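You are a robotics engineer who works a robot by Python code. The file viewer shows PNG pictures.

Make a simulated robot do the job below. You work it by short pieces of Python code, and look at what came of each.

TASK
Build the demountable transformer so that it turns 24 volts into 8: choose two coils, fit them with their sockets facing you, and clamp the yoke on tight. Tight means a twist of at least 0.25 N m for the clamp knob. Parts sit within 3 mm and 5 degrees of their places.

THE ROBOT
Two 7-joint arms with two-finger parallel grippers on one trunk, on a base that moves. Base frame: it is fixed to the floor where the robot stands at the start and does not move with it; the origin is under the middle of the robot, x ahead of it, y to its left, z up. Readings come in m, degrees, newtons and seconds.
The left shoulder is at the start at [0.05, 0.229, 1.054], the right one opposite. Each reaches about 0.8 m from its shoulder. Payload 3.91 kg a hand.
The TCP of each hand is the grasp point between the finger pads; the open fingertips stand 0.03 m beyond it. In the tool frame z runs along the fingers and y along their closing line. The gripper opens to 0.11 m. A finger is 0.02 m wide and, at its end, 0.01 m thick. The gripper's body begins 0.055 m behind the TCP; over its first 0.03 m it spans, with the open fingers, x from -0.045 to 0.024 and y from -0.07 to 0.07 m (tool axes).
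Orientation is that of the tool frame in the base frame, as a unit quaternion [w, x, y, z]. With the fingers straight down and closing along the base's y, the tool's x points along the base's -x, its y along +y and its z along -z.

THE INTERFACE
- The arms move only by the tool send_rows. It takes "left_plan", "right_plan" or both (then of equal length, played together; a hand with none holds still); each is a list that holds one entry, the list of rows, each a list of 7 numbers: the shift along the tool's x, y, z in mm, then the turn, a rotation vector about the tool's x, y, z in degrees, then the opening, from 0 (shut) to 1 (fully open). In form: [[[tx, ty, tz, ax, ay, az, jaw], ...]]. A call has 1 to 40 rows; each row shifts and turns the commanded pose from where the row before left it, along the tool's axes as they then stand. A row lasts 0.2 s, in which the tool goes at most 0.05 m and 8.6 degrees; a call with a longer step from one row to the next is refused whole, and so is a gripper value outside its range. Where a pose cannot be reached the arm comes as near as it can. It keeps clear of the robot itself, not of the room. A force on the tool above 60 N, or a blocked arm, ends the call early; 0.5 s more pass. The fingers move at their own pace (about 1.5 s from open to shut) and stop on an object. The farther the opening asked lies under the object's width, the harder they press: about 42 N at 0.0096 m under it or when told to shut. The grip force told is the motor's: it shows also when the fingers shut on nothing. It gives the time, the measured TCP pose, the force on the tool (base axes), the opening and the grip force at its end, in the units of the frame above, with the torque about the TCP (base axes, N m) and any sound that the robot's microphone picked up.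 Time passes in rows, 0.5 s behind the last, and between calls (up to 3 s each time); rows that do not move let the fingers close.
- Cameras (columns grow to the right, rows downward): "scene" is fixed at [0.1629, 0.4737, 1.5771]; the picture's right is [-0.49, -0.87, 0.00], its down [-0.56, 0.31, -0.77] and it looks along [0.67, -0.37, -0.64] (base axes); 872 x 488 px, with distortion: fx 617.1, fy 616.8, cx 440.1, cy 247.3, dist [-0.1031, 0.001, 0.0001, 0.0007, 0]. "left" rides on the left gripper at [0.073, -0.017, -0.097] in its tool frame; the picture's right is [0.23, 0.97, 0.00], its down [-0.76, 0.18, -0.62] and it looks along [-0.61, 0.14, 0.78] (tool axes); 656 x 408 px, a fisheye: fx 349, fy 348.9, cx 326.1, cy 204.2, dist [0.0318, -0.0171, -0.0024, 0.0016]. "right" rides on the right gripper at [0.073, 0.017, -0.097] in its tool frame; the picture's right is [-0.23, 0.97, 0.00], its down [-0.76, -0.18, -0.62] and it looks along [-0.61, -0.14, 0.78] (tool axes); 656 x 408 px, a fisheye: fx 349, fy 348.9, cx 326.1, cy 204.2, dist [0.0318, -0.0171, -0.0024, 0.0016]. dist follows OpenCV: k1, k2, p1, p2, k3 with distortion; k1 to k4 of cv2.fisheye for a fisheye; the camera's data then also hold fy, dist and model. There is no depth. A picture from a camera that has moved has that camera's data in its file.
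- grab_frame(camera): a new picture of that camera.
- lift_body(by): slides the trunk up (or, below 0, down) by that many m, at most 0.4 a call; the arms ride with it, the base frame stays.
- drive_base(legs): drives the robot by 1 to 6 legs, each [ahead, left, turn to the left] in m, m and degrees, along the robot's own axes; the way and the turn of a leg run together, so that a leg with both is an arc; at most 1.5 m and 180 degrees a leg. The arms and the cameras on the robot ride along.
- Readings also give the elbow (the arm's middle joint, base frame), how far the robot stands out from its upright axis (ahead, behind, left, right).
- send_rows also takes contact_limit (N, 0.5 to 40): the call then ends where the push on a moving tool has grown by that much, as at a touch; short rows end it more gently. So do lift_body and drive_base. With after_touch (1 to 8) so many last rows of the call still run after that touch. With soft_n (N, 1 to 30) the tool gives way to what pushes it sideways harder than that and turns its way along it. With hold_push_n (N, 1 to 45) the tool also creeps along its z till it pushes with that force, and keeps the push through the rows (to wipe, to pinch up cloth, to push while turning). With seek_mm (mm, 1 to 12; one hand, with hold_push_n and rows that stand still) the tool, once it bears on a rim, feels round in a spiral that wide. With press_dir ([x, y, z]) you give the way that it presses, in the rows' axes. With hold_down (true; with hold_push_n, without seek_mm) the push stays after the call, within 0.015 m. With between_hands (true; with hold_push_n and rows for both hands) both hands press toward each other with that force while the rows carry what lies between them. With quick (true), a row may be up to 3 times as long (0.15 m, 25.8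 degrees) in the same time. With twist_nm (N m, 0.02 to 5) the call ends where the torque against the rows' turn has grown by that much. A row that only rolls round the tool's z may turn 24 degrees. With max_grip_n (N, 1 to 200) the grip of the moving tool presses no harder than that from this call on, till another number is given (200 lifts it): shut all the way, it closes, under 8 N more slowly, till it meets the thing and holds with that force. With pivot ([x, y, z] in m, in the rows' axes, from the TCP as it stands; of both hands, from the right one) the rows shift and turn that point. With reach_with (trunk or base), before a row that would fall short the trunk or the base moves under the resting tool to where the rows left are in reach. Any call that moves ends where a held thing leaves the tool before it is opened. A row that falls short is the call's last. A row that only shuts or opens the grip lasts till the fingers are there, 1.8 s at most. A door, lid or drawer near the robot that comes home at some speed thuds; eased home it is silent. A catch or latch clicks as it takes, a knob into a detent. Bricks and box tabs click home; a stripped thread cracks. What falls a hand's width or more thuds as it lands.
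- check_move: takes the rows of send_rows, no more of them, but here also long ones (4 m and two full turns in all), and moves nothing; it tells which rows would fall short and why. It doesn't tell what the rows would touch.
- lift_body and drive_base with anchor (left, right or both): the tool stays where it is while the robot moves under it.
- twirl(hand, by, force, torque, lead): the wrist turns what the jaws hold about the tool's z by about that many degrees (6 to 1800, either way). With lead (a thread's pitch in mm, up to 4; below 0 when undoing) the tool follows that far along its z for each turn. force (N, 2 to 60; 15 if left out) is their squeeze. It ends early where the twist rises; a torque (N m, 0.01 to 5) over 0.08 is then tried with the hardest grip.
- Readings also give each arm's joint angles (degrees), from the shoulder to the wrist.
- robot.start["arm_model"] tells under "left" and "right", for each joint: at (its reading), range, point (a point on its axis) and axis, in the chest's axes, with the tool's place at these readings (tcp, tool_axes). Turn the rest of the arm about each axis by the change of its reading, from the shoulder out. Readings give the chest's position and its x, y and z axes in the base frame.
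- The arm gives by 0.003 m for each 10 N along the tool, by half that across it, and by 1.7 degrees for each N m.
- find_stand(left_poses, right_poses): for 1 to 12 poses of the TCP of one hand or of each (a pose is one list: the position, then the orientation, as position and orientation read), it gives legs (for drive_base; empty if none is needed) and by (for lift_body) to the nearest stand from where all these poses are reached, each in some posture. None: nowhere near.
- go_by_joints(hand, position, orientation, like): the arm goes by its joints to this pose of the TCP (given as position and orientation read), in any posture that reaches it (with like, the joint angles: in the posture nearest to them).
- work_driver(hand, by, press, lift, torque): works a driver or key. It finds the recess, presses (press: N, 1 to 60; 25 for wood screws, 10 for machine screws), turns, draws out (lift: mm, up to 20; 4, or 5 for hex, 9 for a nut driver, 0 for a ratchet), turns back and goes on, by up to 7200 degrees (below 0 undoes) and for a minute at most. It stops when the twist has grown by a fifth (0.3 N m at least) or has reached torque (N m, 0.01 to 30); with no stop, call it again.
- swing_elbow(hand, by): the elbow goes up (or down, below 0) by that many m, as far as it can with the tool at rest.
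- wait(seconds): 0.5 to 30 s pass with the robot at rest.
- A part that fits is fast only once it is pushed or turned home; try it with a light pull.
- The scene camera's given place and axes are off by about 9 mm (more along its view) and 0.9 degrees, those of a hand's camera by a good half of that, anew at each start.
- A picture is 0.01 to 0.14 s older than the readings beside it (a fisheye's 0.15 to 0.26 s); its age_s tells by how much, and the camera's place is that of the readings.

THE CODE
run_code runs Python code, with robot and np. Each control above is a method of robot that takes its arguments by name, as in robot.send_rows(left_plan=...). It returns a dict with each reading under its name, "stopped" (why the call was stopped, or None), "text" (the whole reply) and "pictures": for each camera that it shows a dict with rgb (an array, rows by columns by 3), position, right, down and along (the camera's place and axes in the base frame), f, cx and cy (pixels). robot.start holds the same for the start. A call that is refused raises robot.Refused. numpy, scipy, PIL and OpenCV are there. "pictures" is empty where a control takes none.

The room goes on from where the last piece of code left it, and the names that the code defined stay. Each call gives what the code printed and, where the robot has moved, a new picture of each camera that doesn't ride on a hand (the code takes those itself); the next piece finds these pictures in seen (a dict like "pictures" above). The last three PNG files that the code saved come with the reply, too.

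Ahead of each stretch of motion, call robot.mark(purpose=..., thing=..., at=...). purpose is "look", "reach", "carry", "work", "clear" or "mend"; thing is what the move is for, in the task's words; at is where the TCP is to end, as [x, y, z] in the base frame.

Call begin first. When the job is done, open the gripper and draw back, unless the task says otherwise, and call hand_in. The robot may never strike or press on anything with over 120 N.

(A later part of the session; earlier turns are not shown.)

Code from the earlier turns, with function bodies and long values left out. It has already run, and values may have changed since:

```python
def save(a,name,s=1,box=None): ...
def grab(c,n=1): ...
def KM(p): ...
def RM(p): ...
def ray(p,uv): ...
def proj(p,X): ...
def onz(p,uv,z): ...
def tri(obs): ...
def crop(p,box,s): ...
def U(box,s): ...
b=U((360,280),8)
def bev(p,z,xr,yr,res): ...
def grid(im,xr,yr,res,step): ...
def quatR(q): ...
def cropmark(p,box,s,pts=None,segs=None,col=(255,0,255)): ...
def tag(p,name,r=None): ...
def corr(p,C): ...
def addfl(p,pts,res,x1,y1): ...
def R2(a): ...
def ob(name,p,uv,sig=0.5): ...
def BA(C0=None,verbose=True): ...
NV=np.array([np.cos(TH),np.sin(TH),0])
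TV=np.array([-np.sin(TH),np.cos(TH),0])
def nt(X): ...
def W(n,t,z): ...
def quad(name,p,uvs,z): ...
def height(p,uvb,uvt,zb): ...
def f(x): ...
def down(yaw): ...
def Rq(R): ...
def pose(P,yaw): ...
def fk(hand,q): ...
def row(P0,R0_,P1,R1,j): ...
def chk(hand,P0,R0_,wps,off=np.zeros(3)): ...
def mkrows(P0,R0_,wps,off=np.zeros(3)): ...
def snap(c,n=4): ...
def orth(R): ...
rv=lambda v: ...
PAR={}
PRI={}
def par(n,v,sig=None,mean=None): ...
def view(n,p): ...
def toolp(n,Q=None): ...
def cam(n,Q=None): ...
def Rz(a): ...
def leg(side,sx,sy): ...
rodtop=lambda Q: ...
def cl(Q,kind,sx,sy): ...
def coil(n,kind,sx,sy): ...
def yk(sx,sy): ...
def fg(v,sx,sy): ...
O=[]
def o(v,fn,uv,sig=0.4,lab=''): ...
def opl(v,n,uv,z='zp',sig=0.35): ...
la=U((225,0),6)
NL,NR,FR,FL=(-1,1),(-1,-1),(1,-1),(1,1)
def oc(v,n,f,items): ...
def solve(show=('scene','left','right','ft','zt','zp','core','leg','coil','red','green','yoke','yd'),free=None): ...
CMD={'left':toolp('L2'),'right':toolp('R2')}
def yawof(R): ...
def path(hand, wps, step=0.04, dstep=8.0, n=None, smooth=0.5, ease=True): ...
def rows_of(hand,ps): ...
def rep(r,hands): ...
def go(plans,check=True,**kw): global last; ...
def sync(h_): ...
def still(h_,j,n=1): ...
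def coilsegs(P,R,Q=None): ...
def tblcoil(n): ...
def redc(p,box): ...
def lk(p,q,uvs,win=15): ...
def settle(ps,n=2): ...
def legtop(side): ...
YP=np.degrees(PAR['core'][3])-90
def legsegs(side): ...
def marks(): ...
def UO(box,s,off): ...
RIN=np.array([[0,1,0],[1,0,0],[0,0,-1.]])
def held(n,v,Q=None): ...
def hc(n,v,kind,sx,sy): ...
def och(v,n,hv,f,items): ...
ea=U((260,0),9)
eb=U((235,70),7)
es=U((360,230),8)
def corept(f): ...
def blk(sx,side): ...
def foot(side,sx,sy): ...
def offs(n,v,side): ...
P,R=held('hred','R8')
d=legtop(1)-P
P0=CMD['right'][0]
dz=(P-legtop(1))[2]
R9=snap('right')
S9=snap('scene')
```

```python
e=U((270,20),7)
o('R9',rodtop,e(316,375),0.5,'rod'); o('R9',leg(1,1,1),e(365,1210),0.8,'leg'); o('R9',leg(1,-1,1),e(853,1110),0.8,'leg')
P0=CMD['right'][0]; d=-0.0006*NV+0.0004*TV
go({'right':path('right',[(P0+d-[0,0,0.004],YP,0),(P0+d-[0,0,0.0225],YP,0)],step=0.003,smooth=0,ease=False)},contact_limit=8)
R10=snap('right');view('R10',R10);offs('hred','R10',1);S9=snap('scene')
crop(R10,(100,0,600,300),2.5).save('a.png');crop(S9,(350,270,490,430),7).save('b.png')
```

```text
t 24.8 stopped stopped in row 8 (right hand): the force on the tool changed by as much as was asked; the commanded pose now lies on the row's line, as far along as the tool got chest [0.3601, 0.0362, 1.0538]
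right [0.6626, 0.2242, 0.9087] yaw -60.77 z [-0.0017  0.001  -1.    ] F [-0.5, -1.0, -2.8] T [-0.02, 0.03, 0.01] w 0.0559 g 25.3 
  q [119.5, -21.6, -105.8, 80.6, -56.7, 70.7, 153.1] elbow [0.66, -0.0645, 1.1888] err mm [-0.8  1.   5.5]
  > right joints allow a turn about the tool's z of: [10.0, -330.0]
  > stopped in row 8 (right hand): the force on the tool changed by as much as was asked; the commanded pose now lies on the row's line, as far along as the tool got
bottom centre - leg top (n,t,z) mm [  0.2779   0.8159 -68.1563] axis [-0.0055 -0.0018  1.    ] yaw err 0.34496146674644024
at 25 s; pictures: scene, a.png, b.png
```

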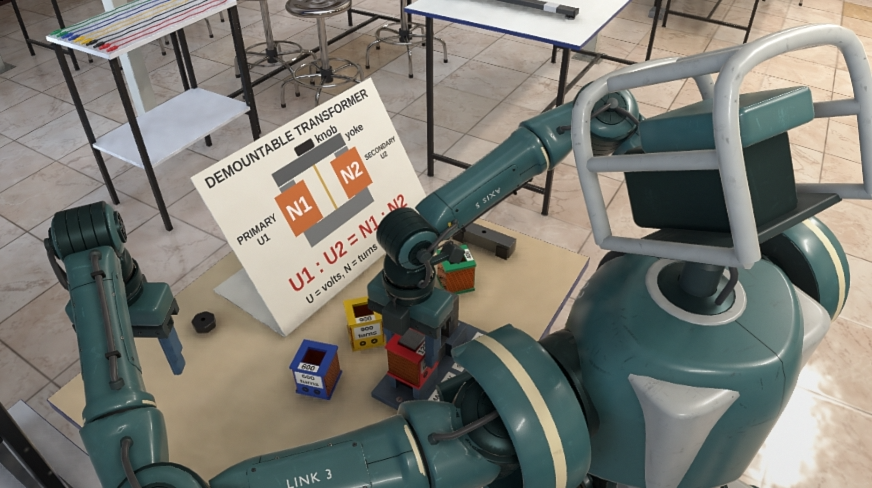

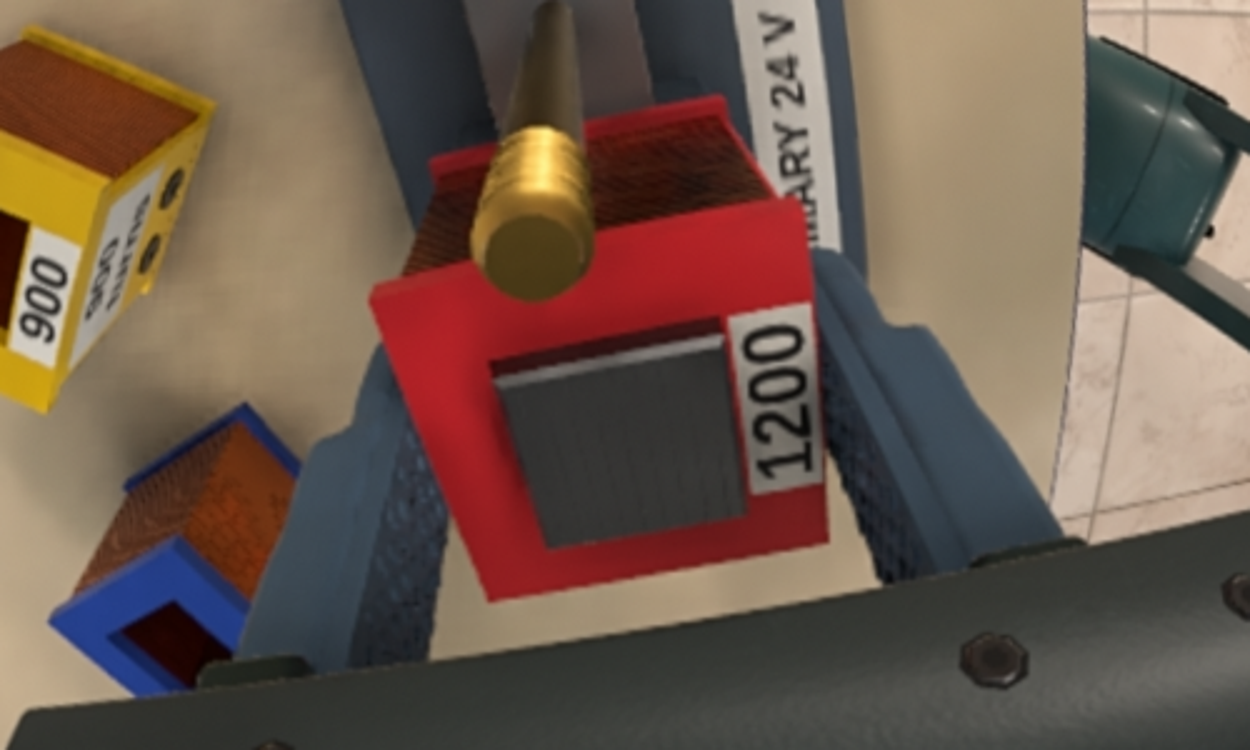

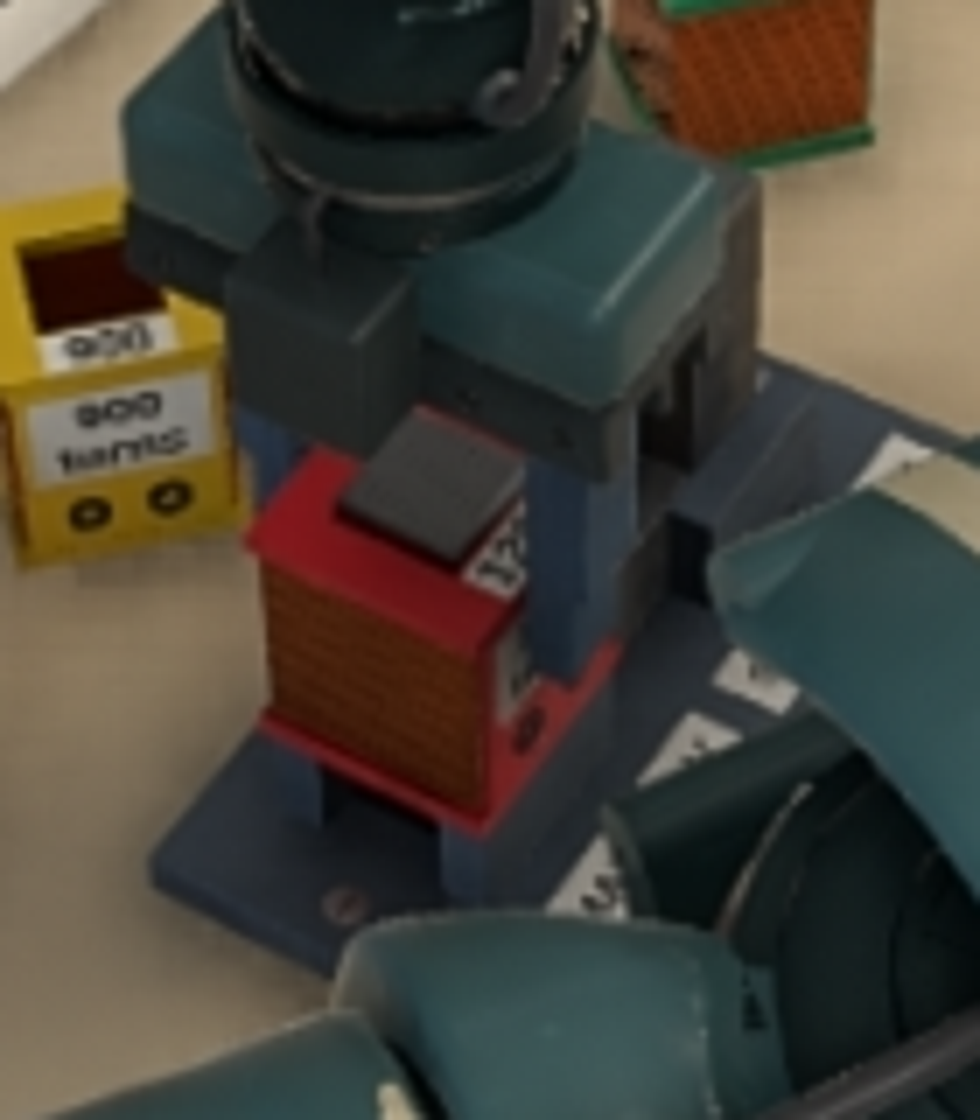

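```python
e=U((100,0),2.5)
P0=CMD['right'][0]
robot.mark(purpose='clear',thing='1200-turn coil',at=(P0+[0,0,0.0]).tolist())
go({'right':[(P0-[0,0,0.0007],CMD['right'][1],0.0),(P0-[0,0,0.0007],CMD['right'][1],0.72)]})
R11=snap('right');view('R11',R11)
GRN=np.r_[PAR['green'][:2],PAR['zt']+PAR['coil'][4]]; yg=np.degrees(PAR['green'][2])+90
robot.mark(purpose='reach',thing='400-turn coil',at=(GRN+[0,0,0.004]).tolist())
wps=[(P0+[0,0,0.06],YP,0.72),(W(0.695,-0.16,1.003),YP+5,0.72),(W(0.715,-0.25,1.0),YP+25,0.72),(GRN+[0,0,0.085],yg,0.72),(GRN+[0,0,0.045],yg,0.72)]
go({'right':settle(path('right',wps,smooth=0.6))})
R12=snap('right');view('R12',R12);S12=snap('scene')
crop(R11,(240,40,445,250),6).save('a.png')
cropmark(cam('R12'),(240,0,450,210),6,None,coilsegs(*tblcoil('green')),col=(0,255,255)).save('b.png');crop(S12,(350,270,490,430),7).save('c.png')
```

```text
t 25.5 stopped None chest [0.3601, 0.0362, 1.054]
right [0.6639, 0.2246, 0.9073] yaw -60.77 z [-0.0017  0.001  -1.    ] F [0.3, -0.3, -0.2] T [-0.01, -0.02, 0.06] w 0.0788 g 0.1 
  q [119.3, -21.7, -105.9, 80.6, -56.8, 70.6, 153.1] elbow [0.6553, -0.0635, 1.1901] err mm [ 1.3  0.4 -0.7]
  > right joints allow a turn about the tool's z of: [10.0, -330.0]
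t 28.2 stopped None chest [0.3601, 0.0362, 1.0539]
right [0.826, 0.048, 0.9089] yaw -13.44 z [ 0.002  -0.0002 -1.    ] F [0.3, 0.6, 0.1] T [-0.02, 0.03, 0.01] w 0.0788 g 0.1 
  q [107.9, 9.0, -105.6, 83.3, -70.8, 80.0, 83.4] elbow [0.705, -0.2255, 1.142] err mm [ 0.5 -0.8  0.1]
  > right joints allow a turn about the tool's z of: [110.0, -250.0]
at 28 s; pictures: scene, a.png, b.png, c.png
```

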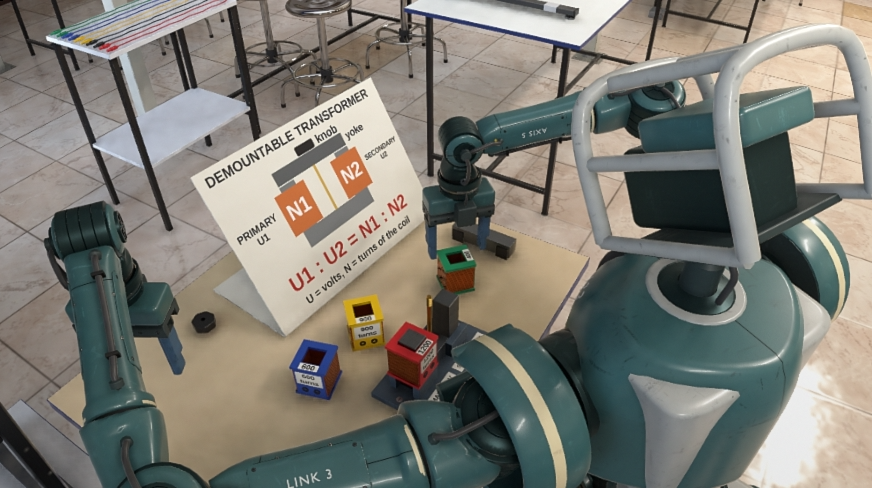

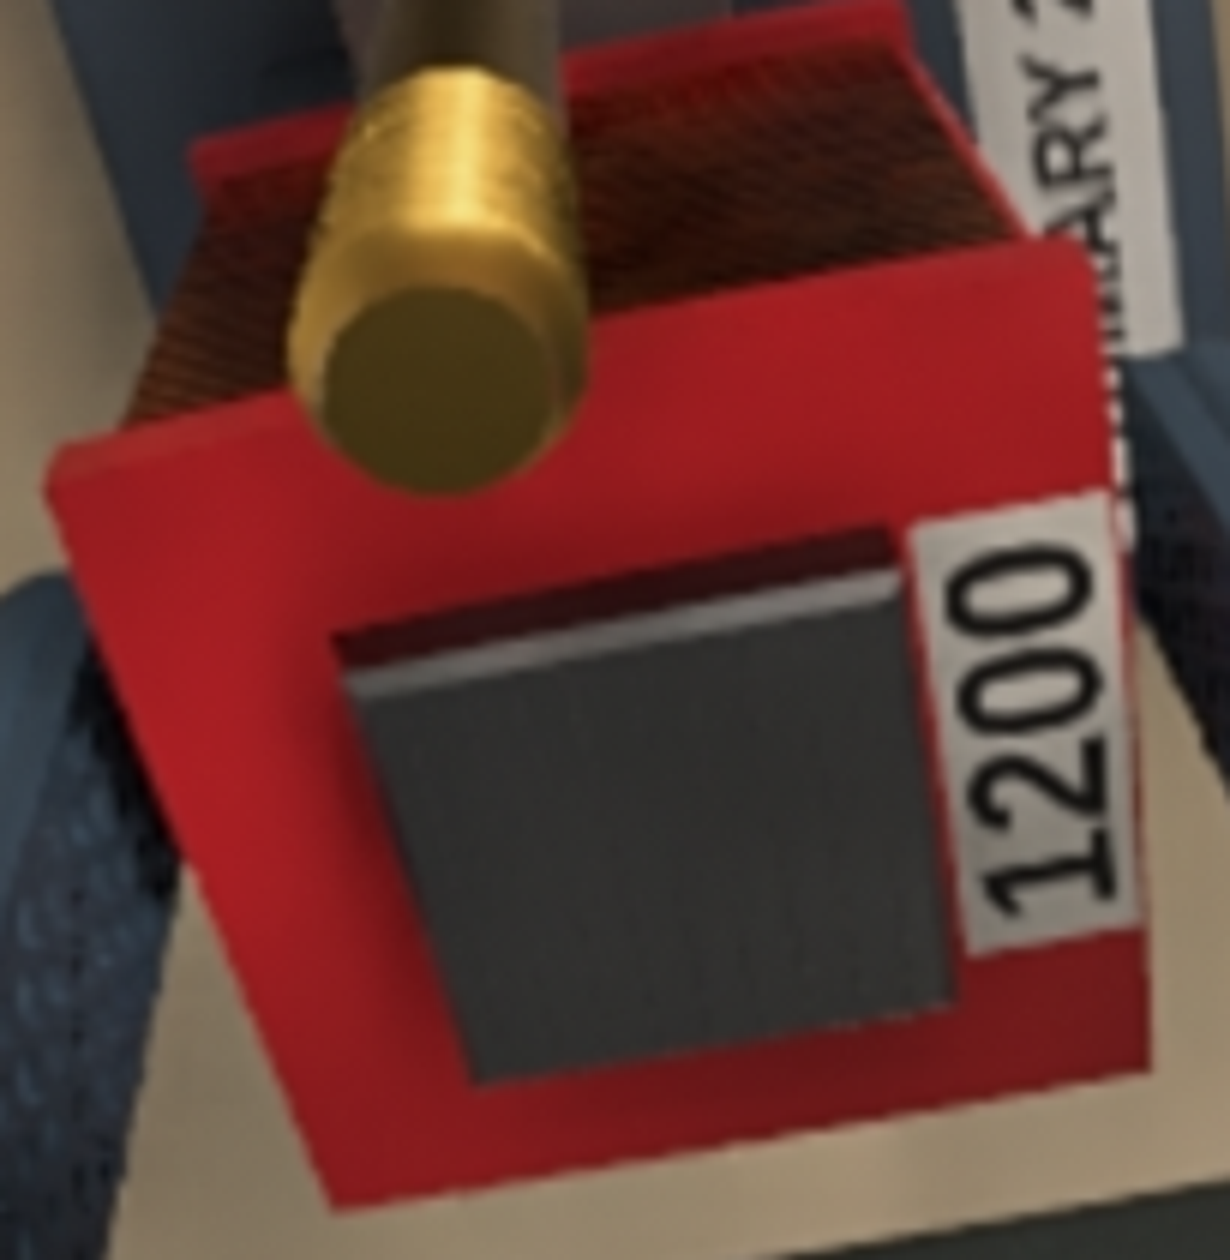

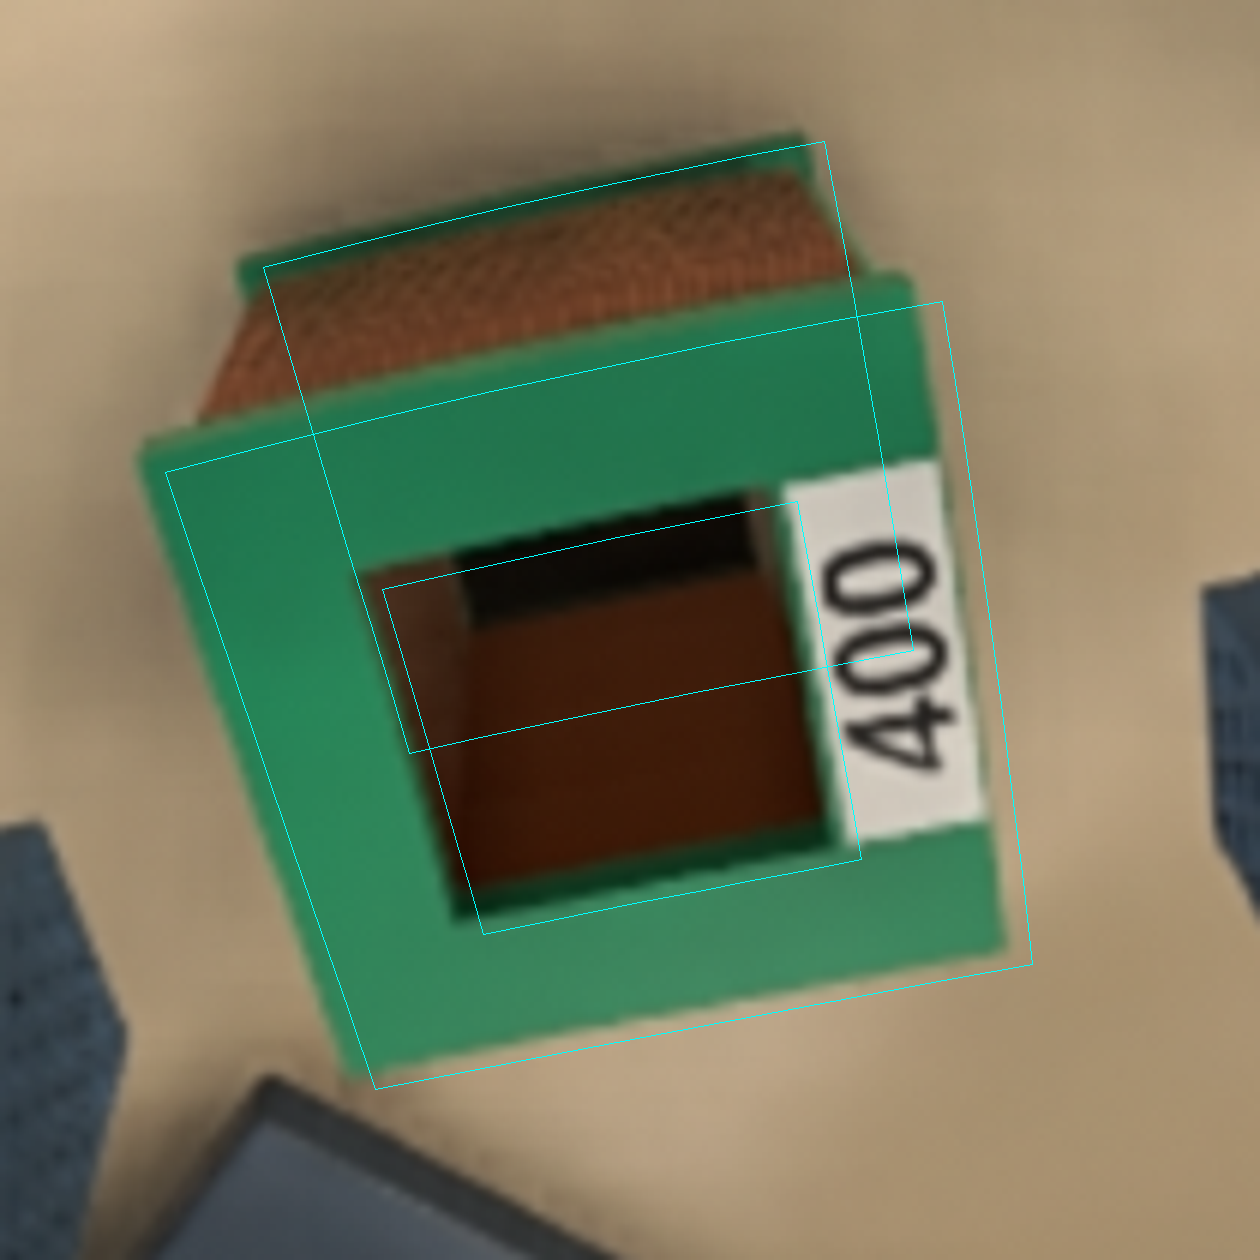

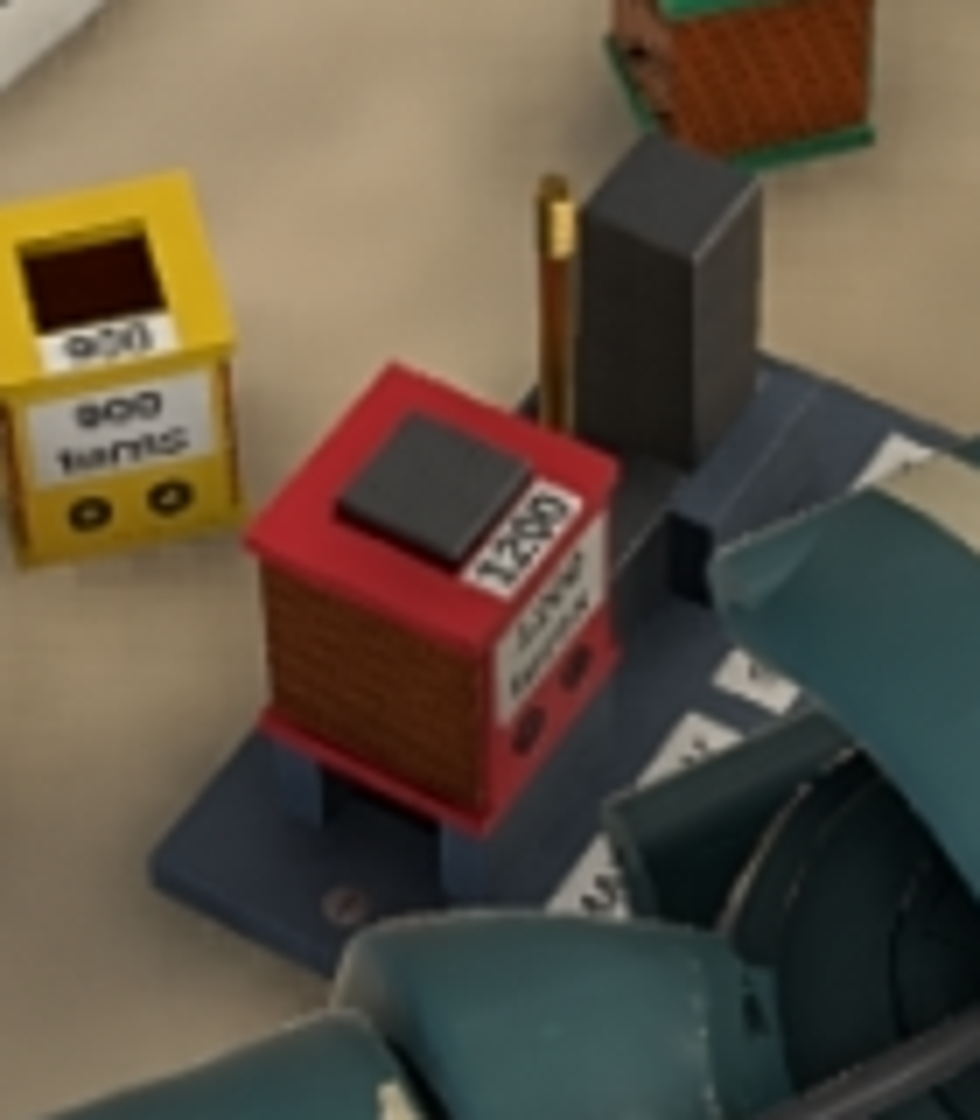

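```python
e=U((240,0),6)
PRI['vR12']=(np.zeros(6),np.array([.0008]*3+[.0015]*3))
oc('R12','green',e,[('t',(-1,1),(134,460)),('t',(1,1),(915,290)),('t',(1,-1),(1008,949)),('t',(-1,-1),(347,1078)),('h',(-1,1),(358,572)),('h',(1,1),(769,489)),('h',(1,-1),(834,845)),('h',(-1,-1),(454,923)),('b',(-1,1),(235,260)),('b',(1,1),(805,130))])
e=U((240,40),6)
o('R11',rodtop,e(440,390),0.6,'rod')
solve(show=('right','zt','core','leg','green','vR12'))
GRN=np.r_[PAR['green'][:2],PAR['zt']+PAR['coil'][4]]; yg=np.degrees(PAR['green'][2])+90
print(toolp('R12')[0]-CMD['right'][0])
CMD['right']=(toolp('R12')[0],CMD['right'][1])
go({'right':settle(path('right',[(GRN+[0,0,0.004],yg+0.2,0.72)],step=0.025),1)})
go({'right':still('right',0.0,2)},max_grip_n=30)
R13=snap('right');view('R13',R13)
cropmark(cam('R13'),(150,20,550,270),3.5,None,coilsegs(*tblcoil('green')),col=(255,0,255)).save('b.png')
```

```text
chi2 331.14107849813206 dof 461
right [-0.0083  0.0049  0.0031 -0.0172  0.0036 -0.0018] sd(1e-3) [0.21 0.6  0.8  1.27 1.13 1.12]
zt [0.8005] sd(1e-3) [1.01]
core [0.6866 0.1817 0.911  0.505 ] sd(1e-3) [0.22 0.24 0.99 2.32]
leg [0.0146 0.0145 0.0479 0.0435] sd(1e-3) [0.11 0.12 0.15 0.5 ]
green [ 0.8258  0.0489 -1.8   ] sd(1e-3) [0.31 0.26 2.24]
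vR12 [-0.0014 -0.0013  0.0002 -0.0006  0.0006  0.0005] sd(1e-3) [0.47 0.33 0.41 1.44 1.43 1.41]
  out R0 f3 [118. 114.] [-2.4  0.7]
  out L1 redb [143.  40.] [ 1.6 -1. ]
  out R8 hredh [297. 144.] [-1.2  0.8]
[-0.0008 -0.0012  0.0007]
t 29.5 stopped None chest [0.3601, 0.0362, 1.0539]
right [0.8268, 0.0502, 0.8666] yaw -13.10 z [ 0.0022  0.0018 -1.    ] F [0.4, 0.1, 0.5] T [0.04, 0.01, 0.02] w 0.0788 g 0.0 
  q [104.0, 8.2, -108.0, 83.4, -74.1, 76.2, 83.8] elbow [0.7136, -0.2213, 1.1231] err mm [ 1.   1.3 -1.1]
  > right joints allow a turn about the tool's z of: [90.0, -250.0]
t 31.1 stopped None chest [0.3601, 0.0362, 1.0539]
right [0.8266, 0.0501, 0.8665] yaw -13.10 z [ 0.0022  0.0018 -1.    ] F [-0.2, 0.2, -0.4] T [-0.01, -0.07, -0.01] w 0.056 g 25.3 
  q [104.0, 8.3, -108.0, 83.5, -74.1, 76.2, 83.9] elbow [0.7136, -0.2213, 1.1231] err mm [ 0.8  1.2 -1.2]
  > right joints allow a turn about the tool's z of: [90.0, -250.0]
at 31 s; pictures: scene, b.png
```

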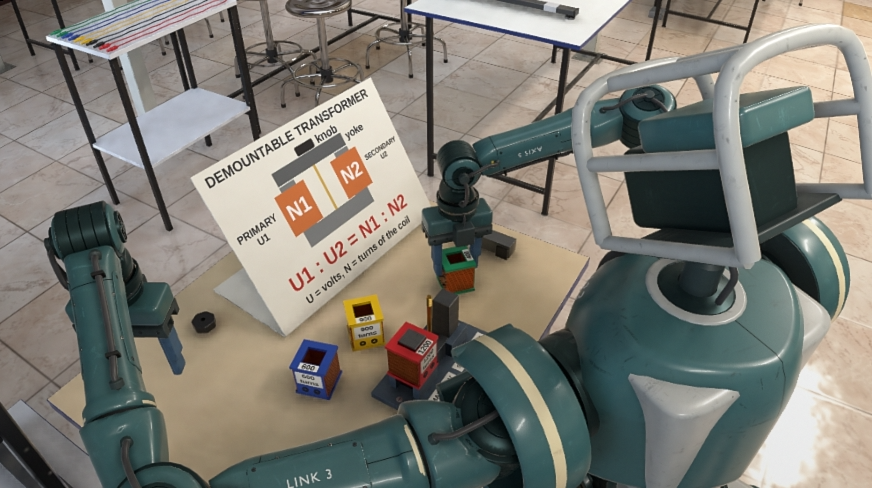

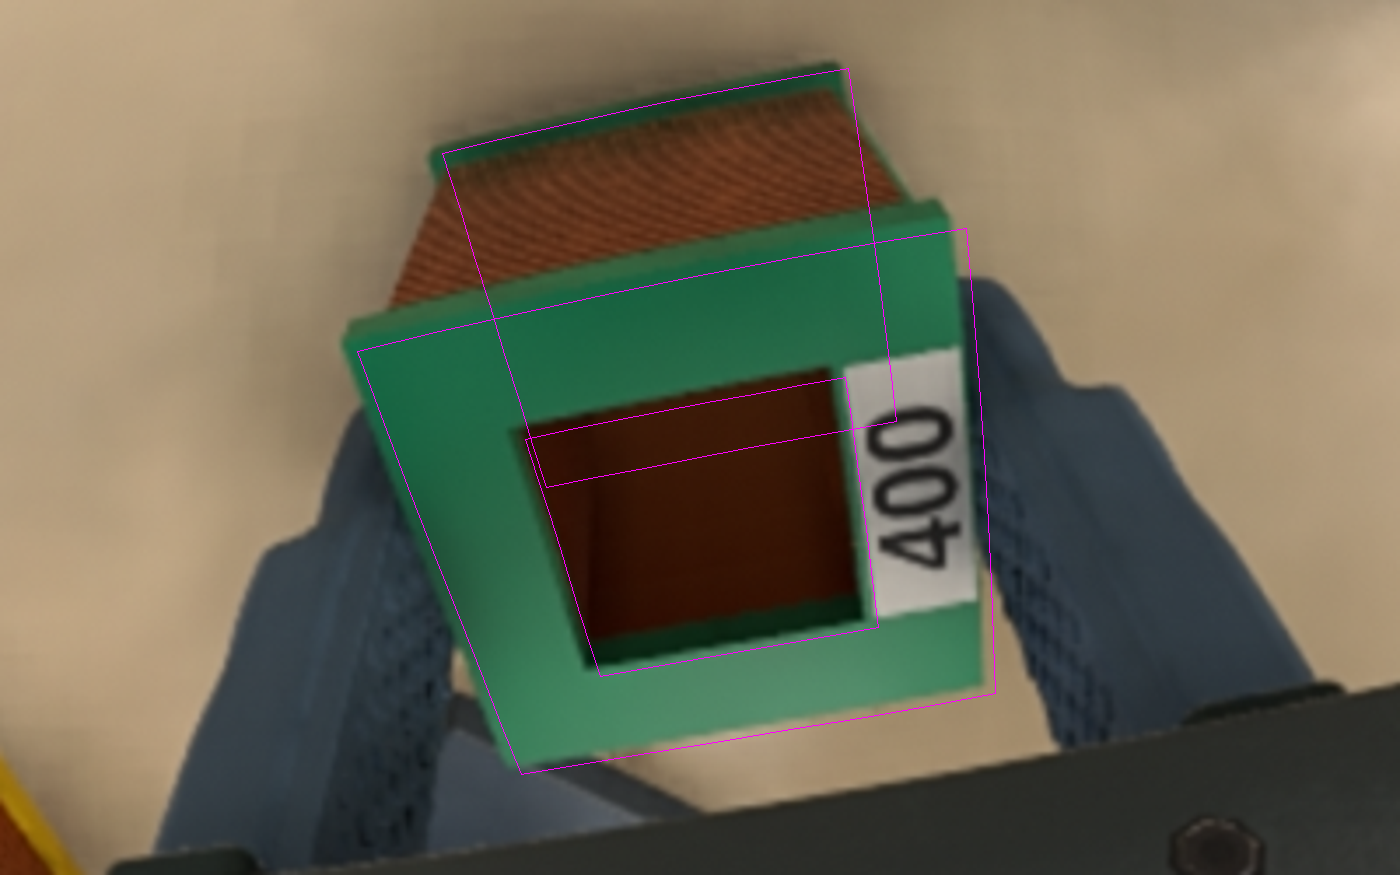

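```python
YP=np.degrees(PAR['core'][3])-90
tgt=legtop(-1)+[0,0,0.066+0.018]
P0=CMD['right'][0]
wps=[(P0+[0,0,0.05],yg-3,0),(W(0.735,-0.335,0.985),yg-20,0),(W(0.71,-0.275,1.003),YP+12,0),(tgt,YP,0)]
ps=settle(path('right',wps,smooth=0.6))
print(len(ps),[ (nt(p[0]).round(3).tolist(),round(yawof(p[1]))) for p in ps])
robot.mark(purpose='carry',thing='400-turn coil',at=(legtop(-1)+[0,0,-0.003]).tolist())
go({'right':ps})
R14=snap('right');view('R14',R14);S14=snap('scene')
cropmark(cam('R14'),(0,0,656,408),2.2,marks(),legsegs(-1)+coilsegs(*tblcoil('yel')),col=(255,0,255)).save('a.png')
crop(R14,(235,0,445,250),6).save('b.png')
crop(S14,(380,210,500,390),8).save('c.png')
```

```text
11 [([0.746, -0.357, 0.88], -14), ([0.745, -0.356, 0.906], -16), ([0.742, -0.349, 0.943], -23), ([0.736, -0.337, 0.972], -30), ([0.727, -0.316, 0.989], -38), ([0.715, -0.287, 0.998], -46), ([0.702, -0.256, 0.999], -53), ([0.693, -0.233, 0.997], -59), ([0.689, -0.222, 0.995], -61), ([0.689, -0.222, 0.995], -61), ([0.689, -0.222, 0.995], -61)]
t 33.4 stopped None chest [0.3606, 0.0366, 1.0538]
right [0.7101, 0.1399, 0.9967] yaw -61.49 z [ 0.0017 -0.001  -1.    ] F [-0.8, -1.0, -4.3] T [0.01, -0.02, 0.0] w 0.056 g 25.2 
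  q [124.2, -4.0, -100.7, 87.5, -54.8, 80.5, 146.2] elbow [0.6673, -0.1532, 1.2212] err mm [0.3 0.1 1.7]
  > right joints allow a turn about the tool's z of: [50.0, -320.0]
at 33 s; pictures: scene, a.png, b.png, c.png
```

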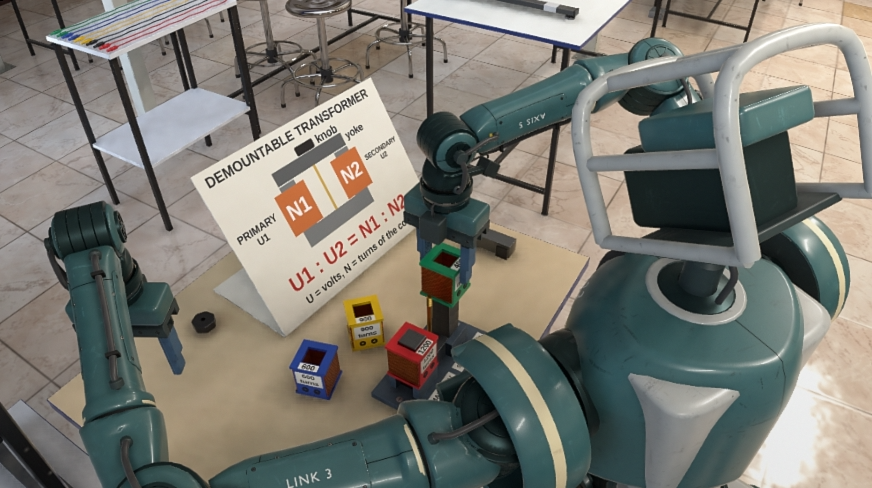

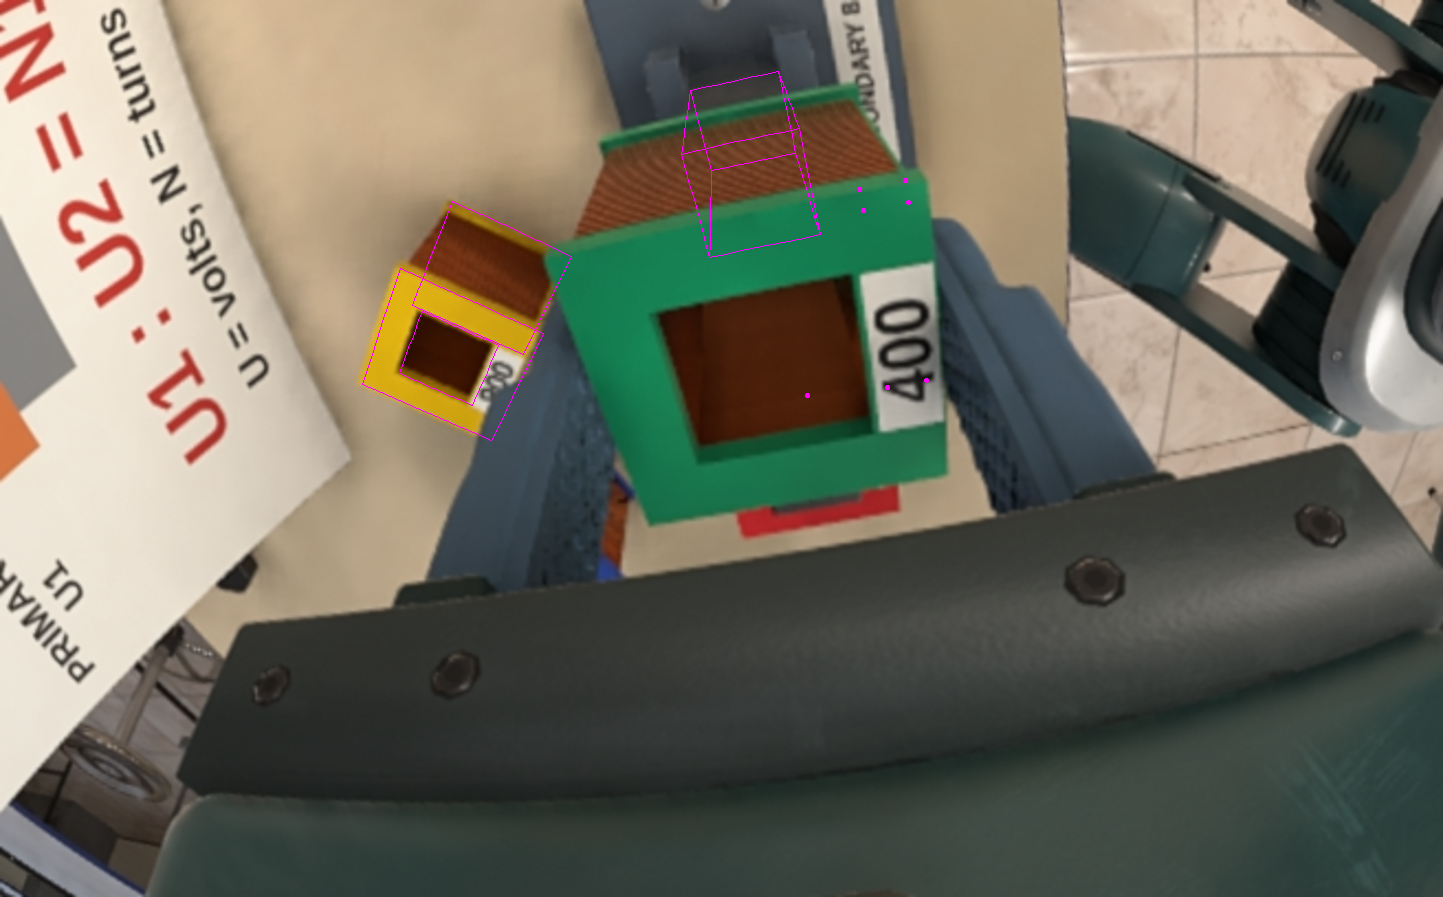

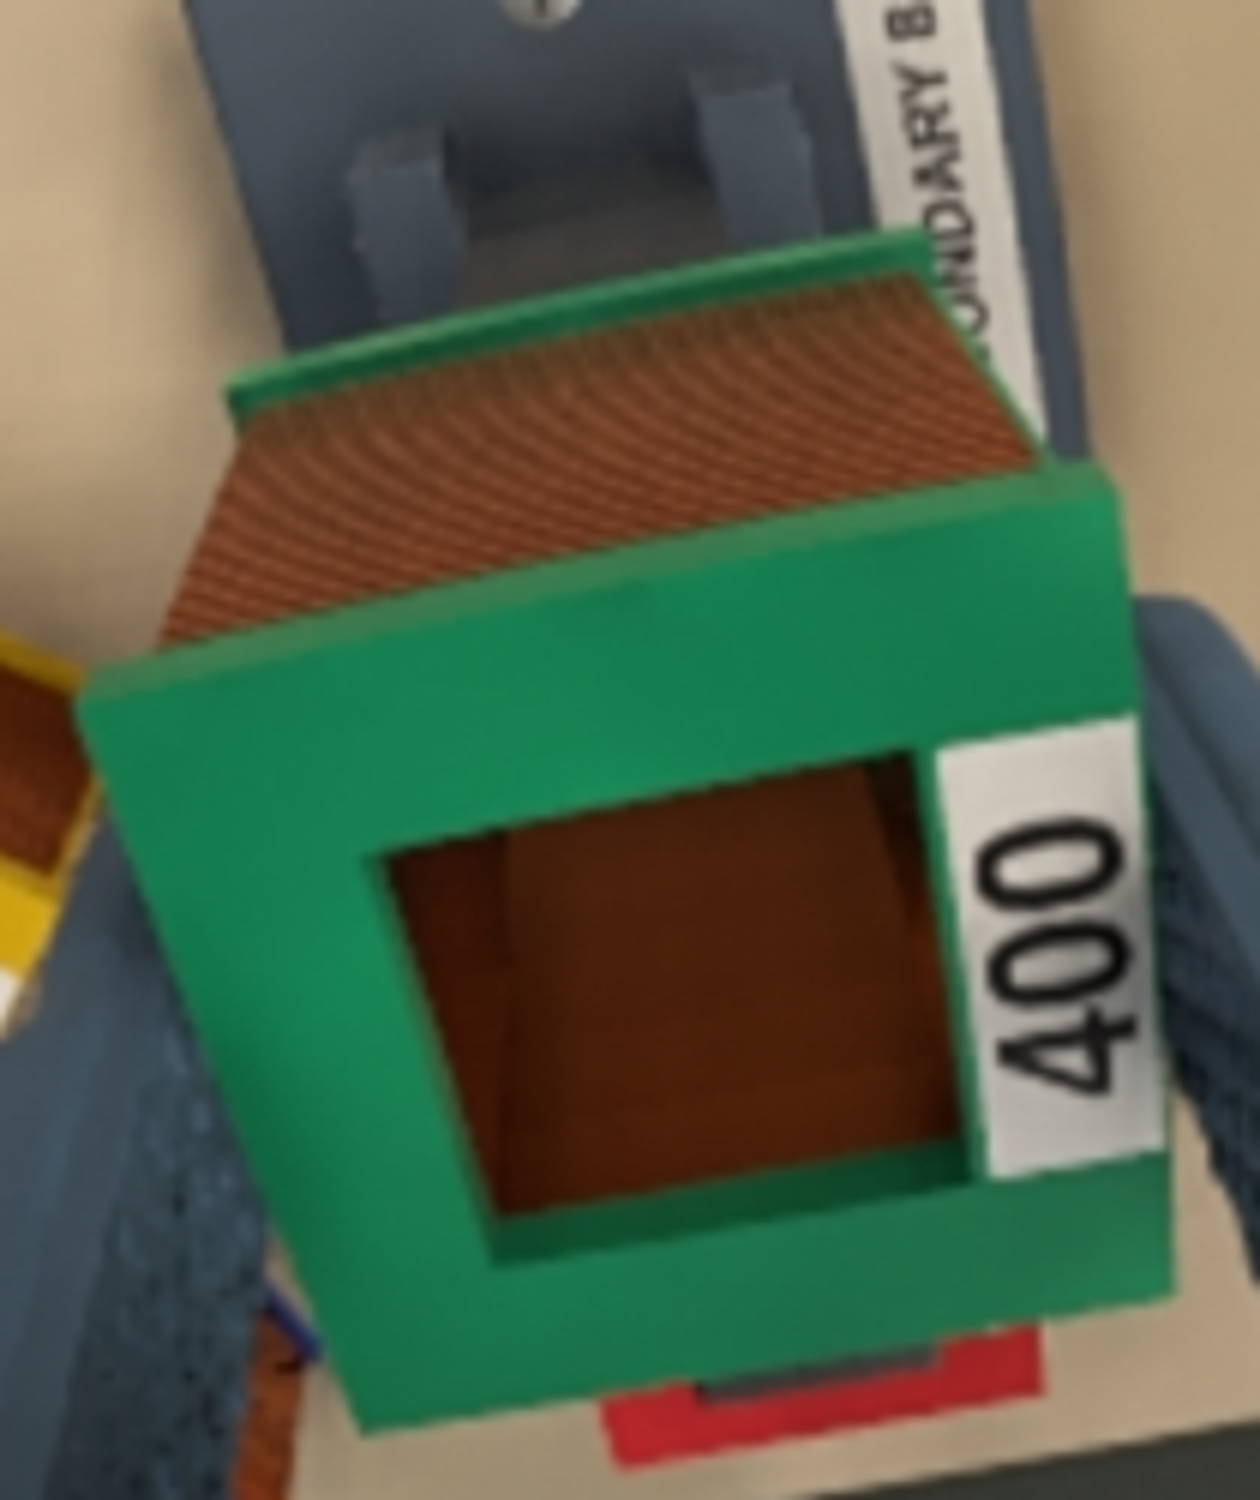

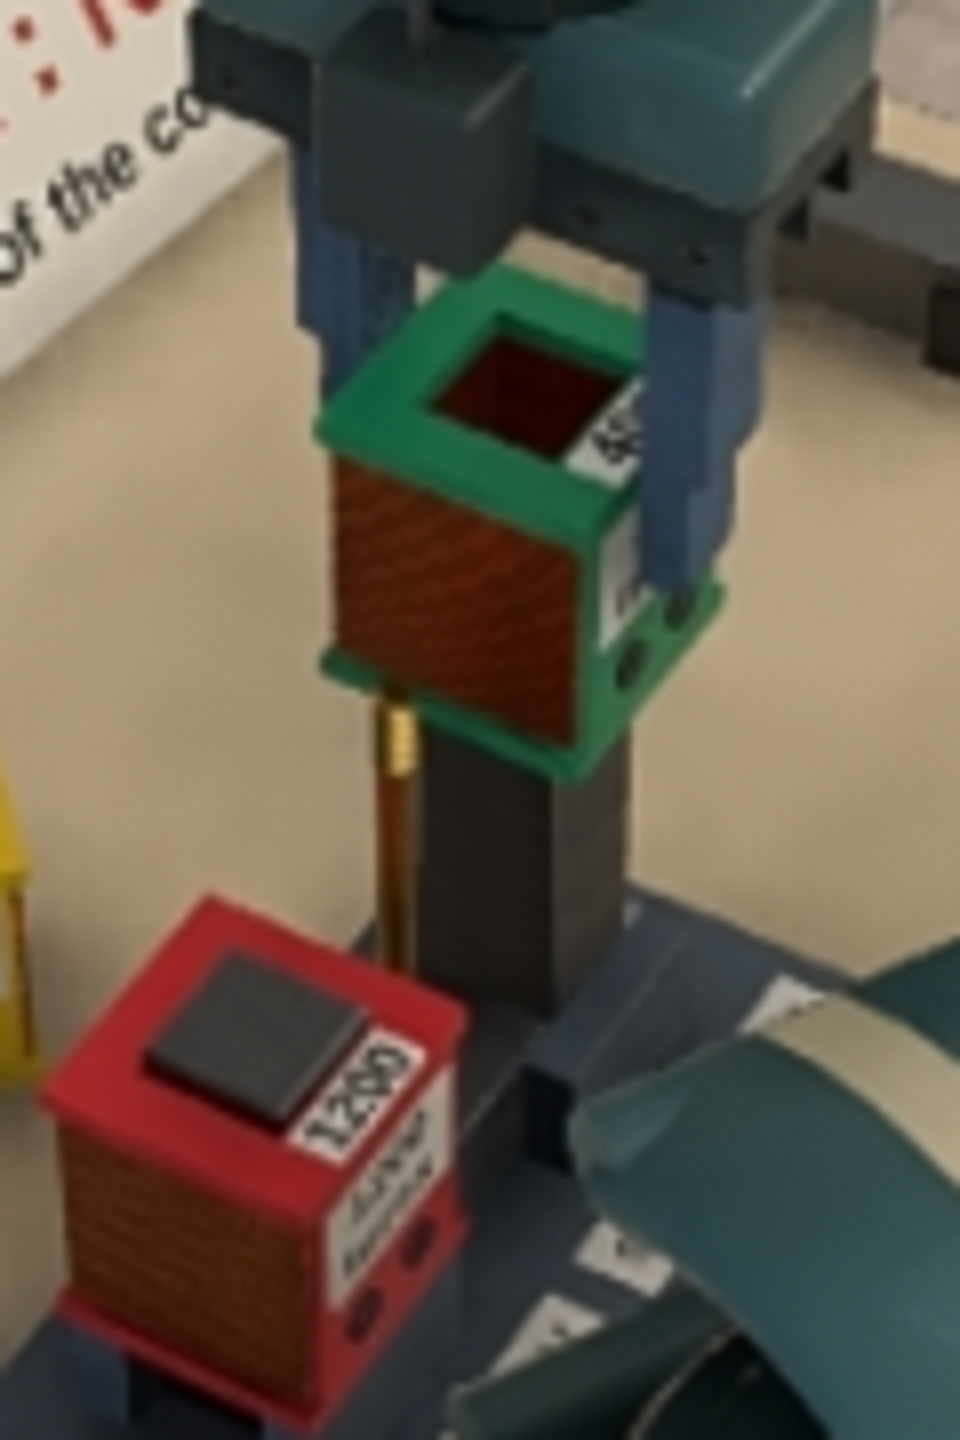

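```python
eb=U((235,0),6);es=U((380,210),8);ea=U((0,0),2.2)
PRI['vR14']=(np.zeros(6),np.array([.0008]*3+[.0015]*3))
par('hgr',[0,0,0.066,0,0,0],[0.002,0.0007,0.002,0.01,0.02,0.005])
och('R14','hgr','R14',eb,[('t',(-1,1),(73,716)),('t',(1,1),(1116,492)),('t',(1,-1),(1176,1294)),('t',(-1,-1),(362,1438)),('h',(-1,1),(360,857)),('h',(1,1),(916,747)),('h',(1,-1),(974,1181)),('h',(-1,-1),(492,1270)),('b',(-1,1),(224,377)),('b',(1,1),(926,225))])
och('S0','hgr','R14',es,[('t',(1,-1),(588,528)),('t',(-1,-1),(313,423)),('h',(-1,-1),(421,405)),('h',(-1,1),(496,309)),('b',(1,-1),(573,785)),('b',(1,1),(724,603)),('b',(-1,-1),(320,672))])
oc('R14','yel',ea,[('t',(-1,1),(398,266)),('t',(-1,-1),(359,384)),('h',(-1,1),(418,309)),('h',(-1,-1),(397,372))])
o('R14',leg(1,1,1),eb(703,1404),0.7,'leg');o('R14',leg(1,-1,1),eb(941,1364),0.7,'leg')
opl('R14','scR',eb(540,-12),'zs',0.7)
def blko(sx,side): return corept(lambda Q: np.array([sx*Q['blk'][0],side*(2*Q['leg'][2]-Q['blk'][1]),-Q['blk'][2]]))
o('R14',blko(1,-1),eb(347,180),0.7,'blko');o('R14',blko(-1,-1),eb(793,83),0.7,'blko')
o('L1',blko(-1,-1),la(257,525),0.7,'blko');o('L1',blko(-1,1),la(1224,275),0.7,'blko')
solve(show=('right','core','leg','hgr','vR14'))
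P,R=offs('hgr','R14',-1)
```

```text
chi2 369.81954875429426 dof 517
right [-0.0083  0.005   0.0032 -0.0172  0.0037 -0.0018] sd(1e-3) [0.2  0.56 0.73 1.22 1.07 1.07]
core [0.6866 0.1817 0.9112 0.5037] sd(1e-3) [0.21 0.24 0.91 2.04]
leg [0.0146 0.0145 0.0478 0.0435] sd(1e-3) [0.11 0.12 0.13 0.49]
hgr [ 0.0001 -0.0001  0.0665  0.0029 -0.0034 -0.0009] sd(1e-3) [0.27 0.2  0.88 2.89 2.77 2.21]
vR14 [-0.0008  0.0006 -0.0006 -0.0001  0.0001  0.0013] sd(1e-3) [0.34 0.34 0.39 1.37 1.31 1.38]
  out R0 f3 [118. 114.] [-2.4  0.7]
  out S0 hredt [418. 318.] [-1.1  0.9]
  out L1 redb [143.  40.] [ 1.6 -1. ]
  out R8 hredh [297. 144.] [-1.4  0.8]
bottom centre - leg top (n,t,z) mm [ 0.4134  0.7663 17.9338] axis [-0.0024 -0.0022  1.    ] yaw err -0.12999797459082174
at 33 s; pictures: none, as the robot has not moved
```

```python
d=legtop(-1)-P; d[2]=0
P0=CMD['right'][0]; dz=(P-legtop(-1))[2]
go({'right':path('right',[(P0+d-[0,0,dz-0.005],YP+0.1,0),(P0+d-[0,0,dz+0.069+0.003],YP+0.1,0)],step=0.005,smooth=0,ease=False)},contact_limit=8)
R15=snap('right');view('R15',R15);offs('hgr','R15',-1);S15=snap('scene')
crop(R15,(100,0,600,300),2.5).save('a.png');crop(S15,(370,240,510,400),7).save('b.png')
```

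```text
t 37.8 stopped stopped in row 18 (right hand): the force on the tool changed by as much as was asked; the commanded pose now lies on the row's line, as far along as the tool got chest [0.3605, 0.0366, 1.0537]
right [0.7112, 0.1399, 0.909] yaw -61.34 z [ 0.0027  0.0007 -1.    ] F [-1.0, -0.3, -3.7] T [0.0, -0.07, 0.0] w 0.056 g 24.7 
  q [117.6, -5.8, -108.0, 92.3, -61.7, 70.4, 149.7] elbow [0.6852, -0.1455, 1.1929] err mm [1.4 1.  3.9]
  > right joints allow a turn about the tool's z of: [40.0, -320.0]
  > stopped in row 18 (right hand): the force on the tool changed by as much as was asked; the commanded pose now lies on the row's line, as far along as the tool got
bottom centre - leg top (n,t,z) mm [  0.9402  -0.8481 -68.4127] axis [-0.0039 -0.0016  1.    ] yaw err -0.0652497318066878
at 38 s; pictures: scene, a.png, b.png
```

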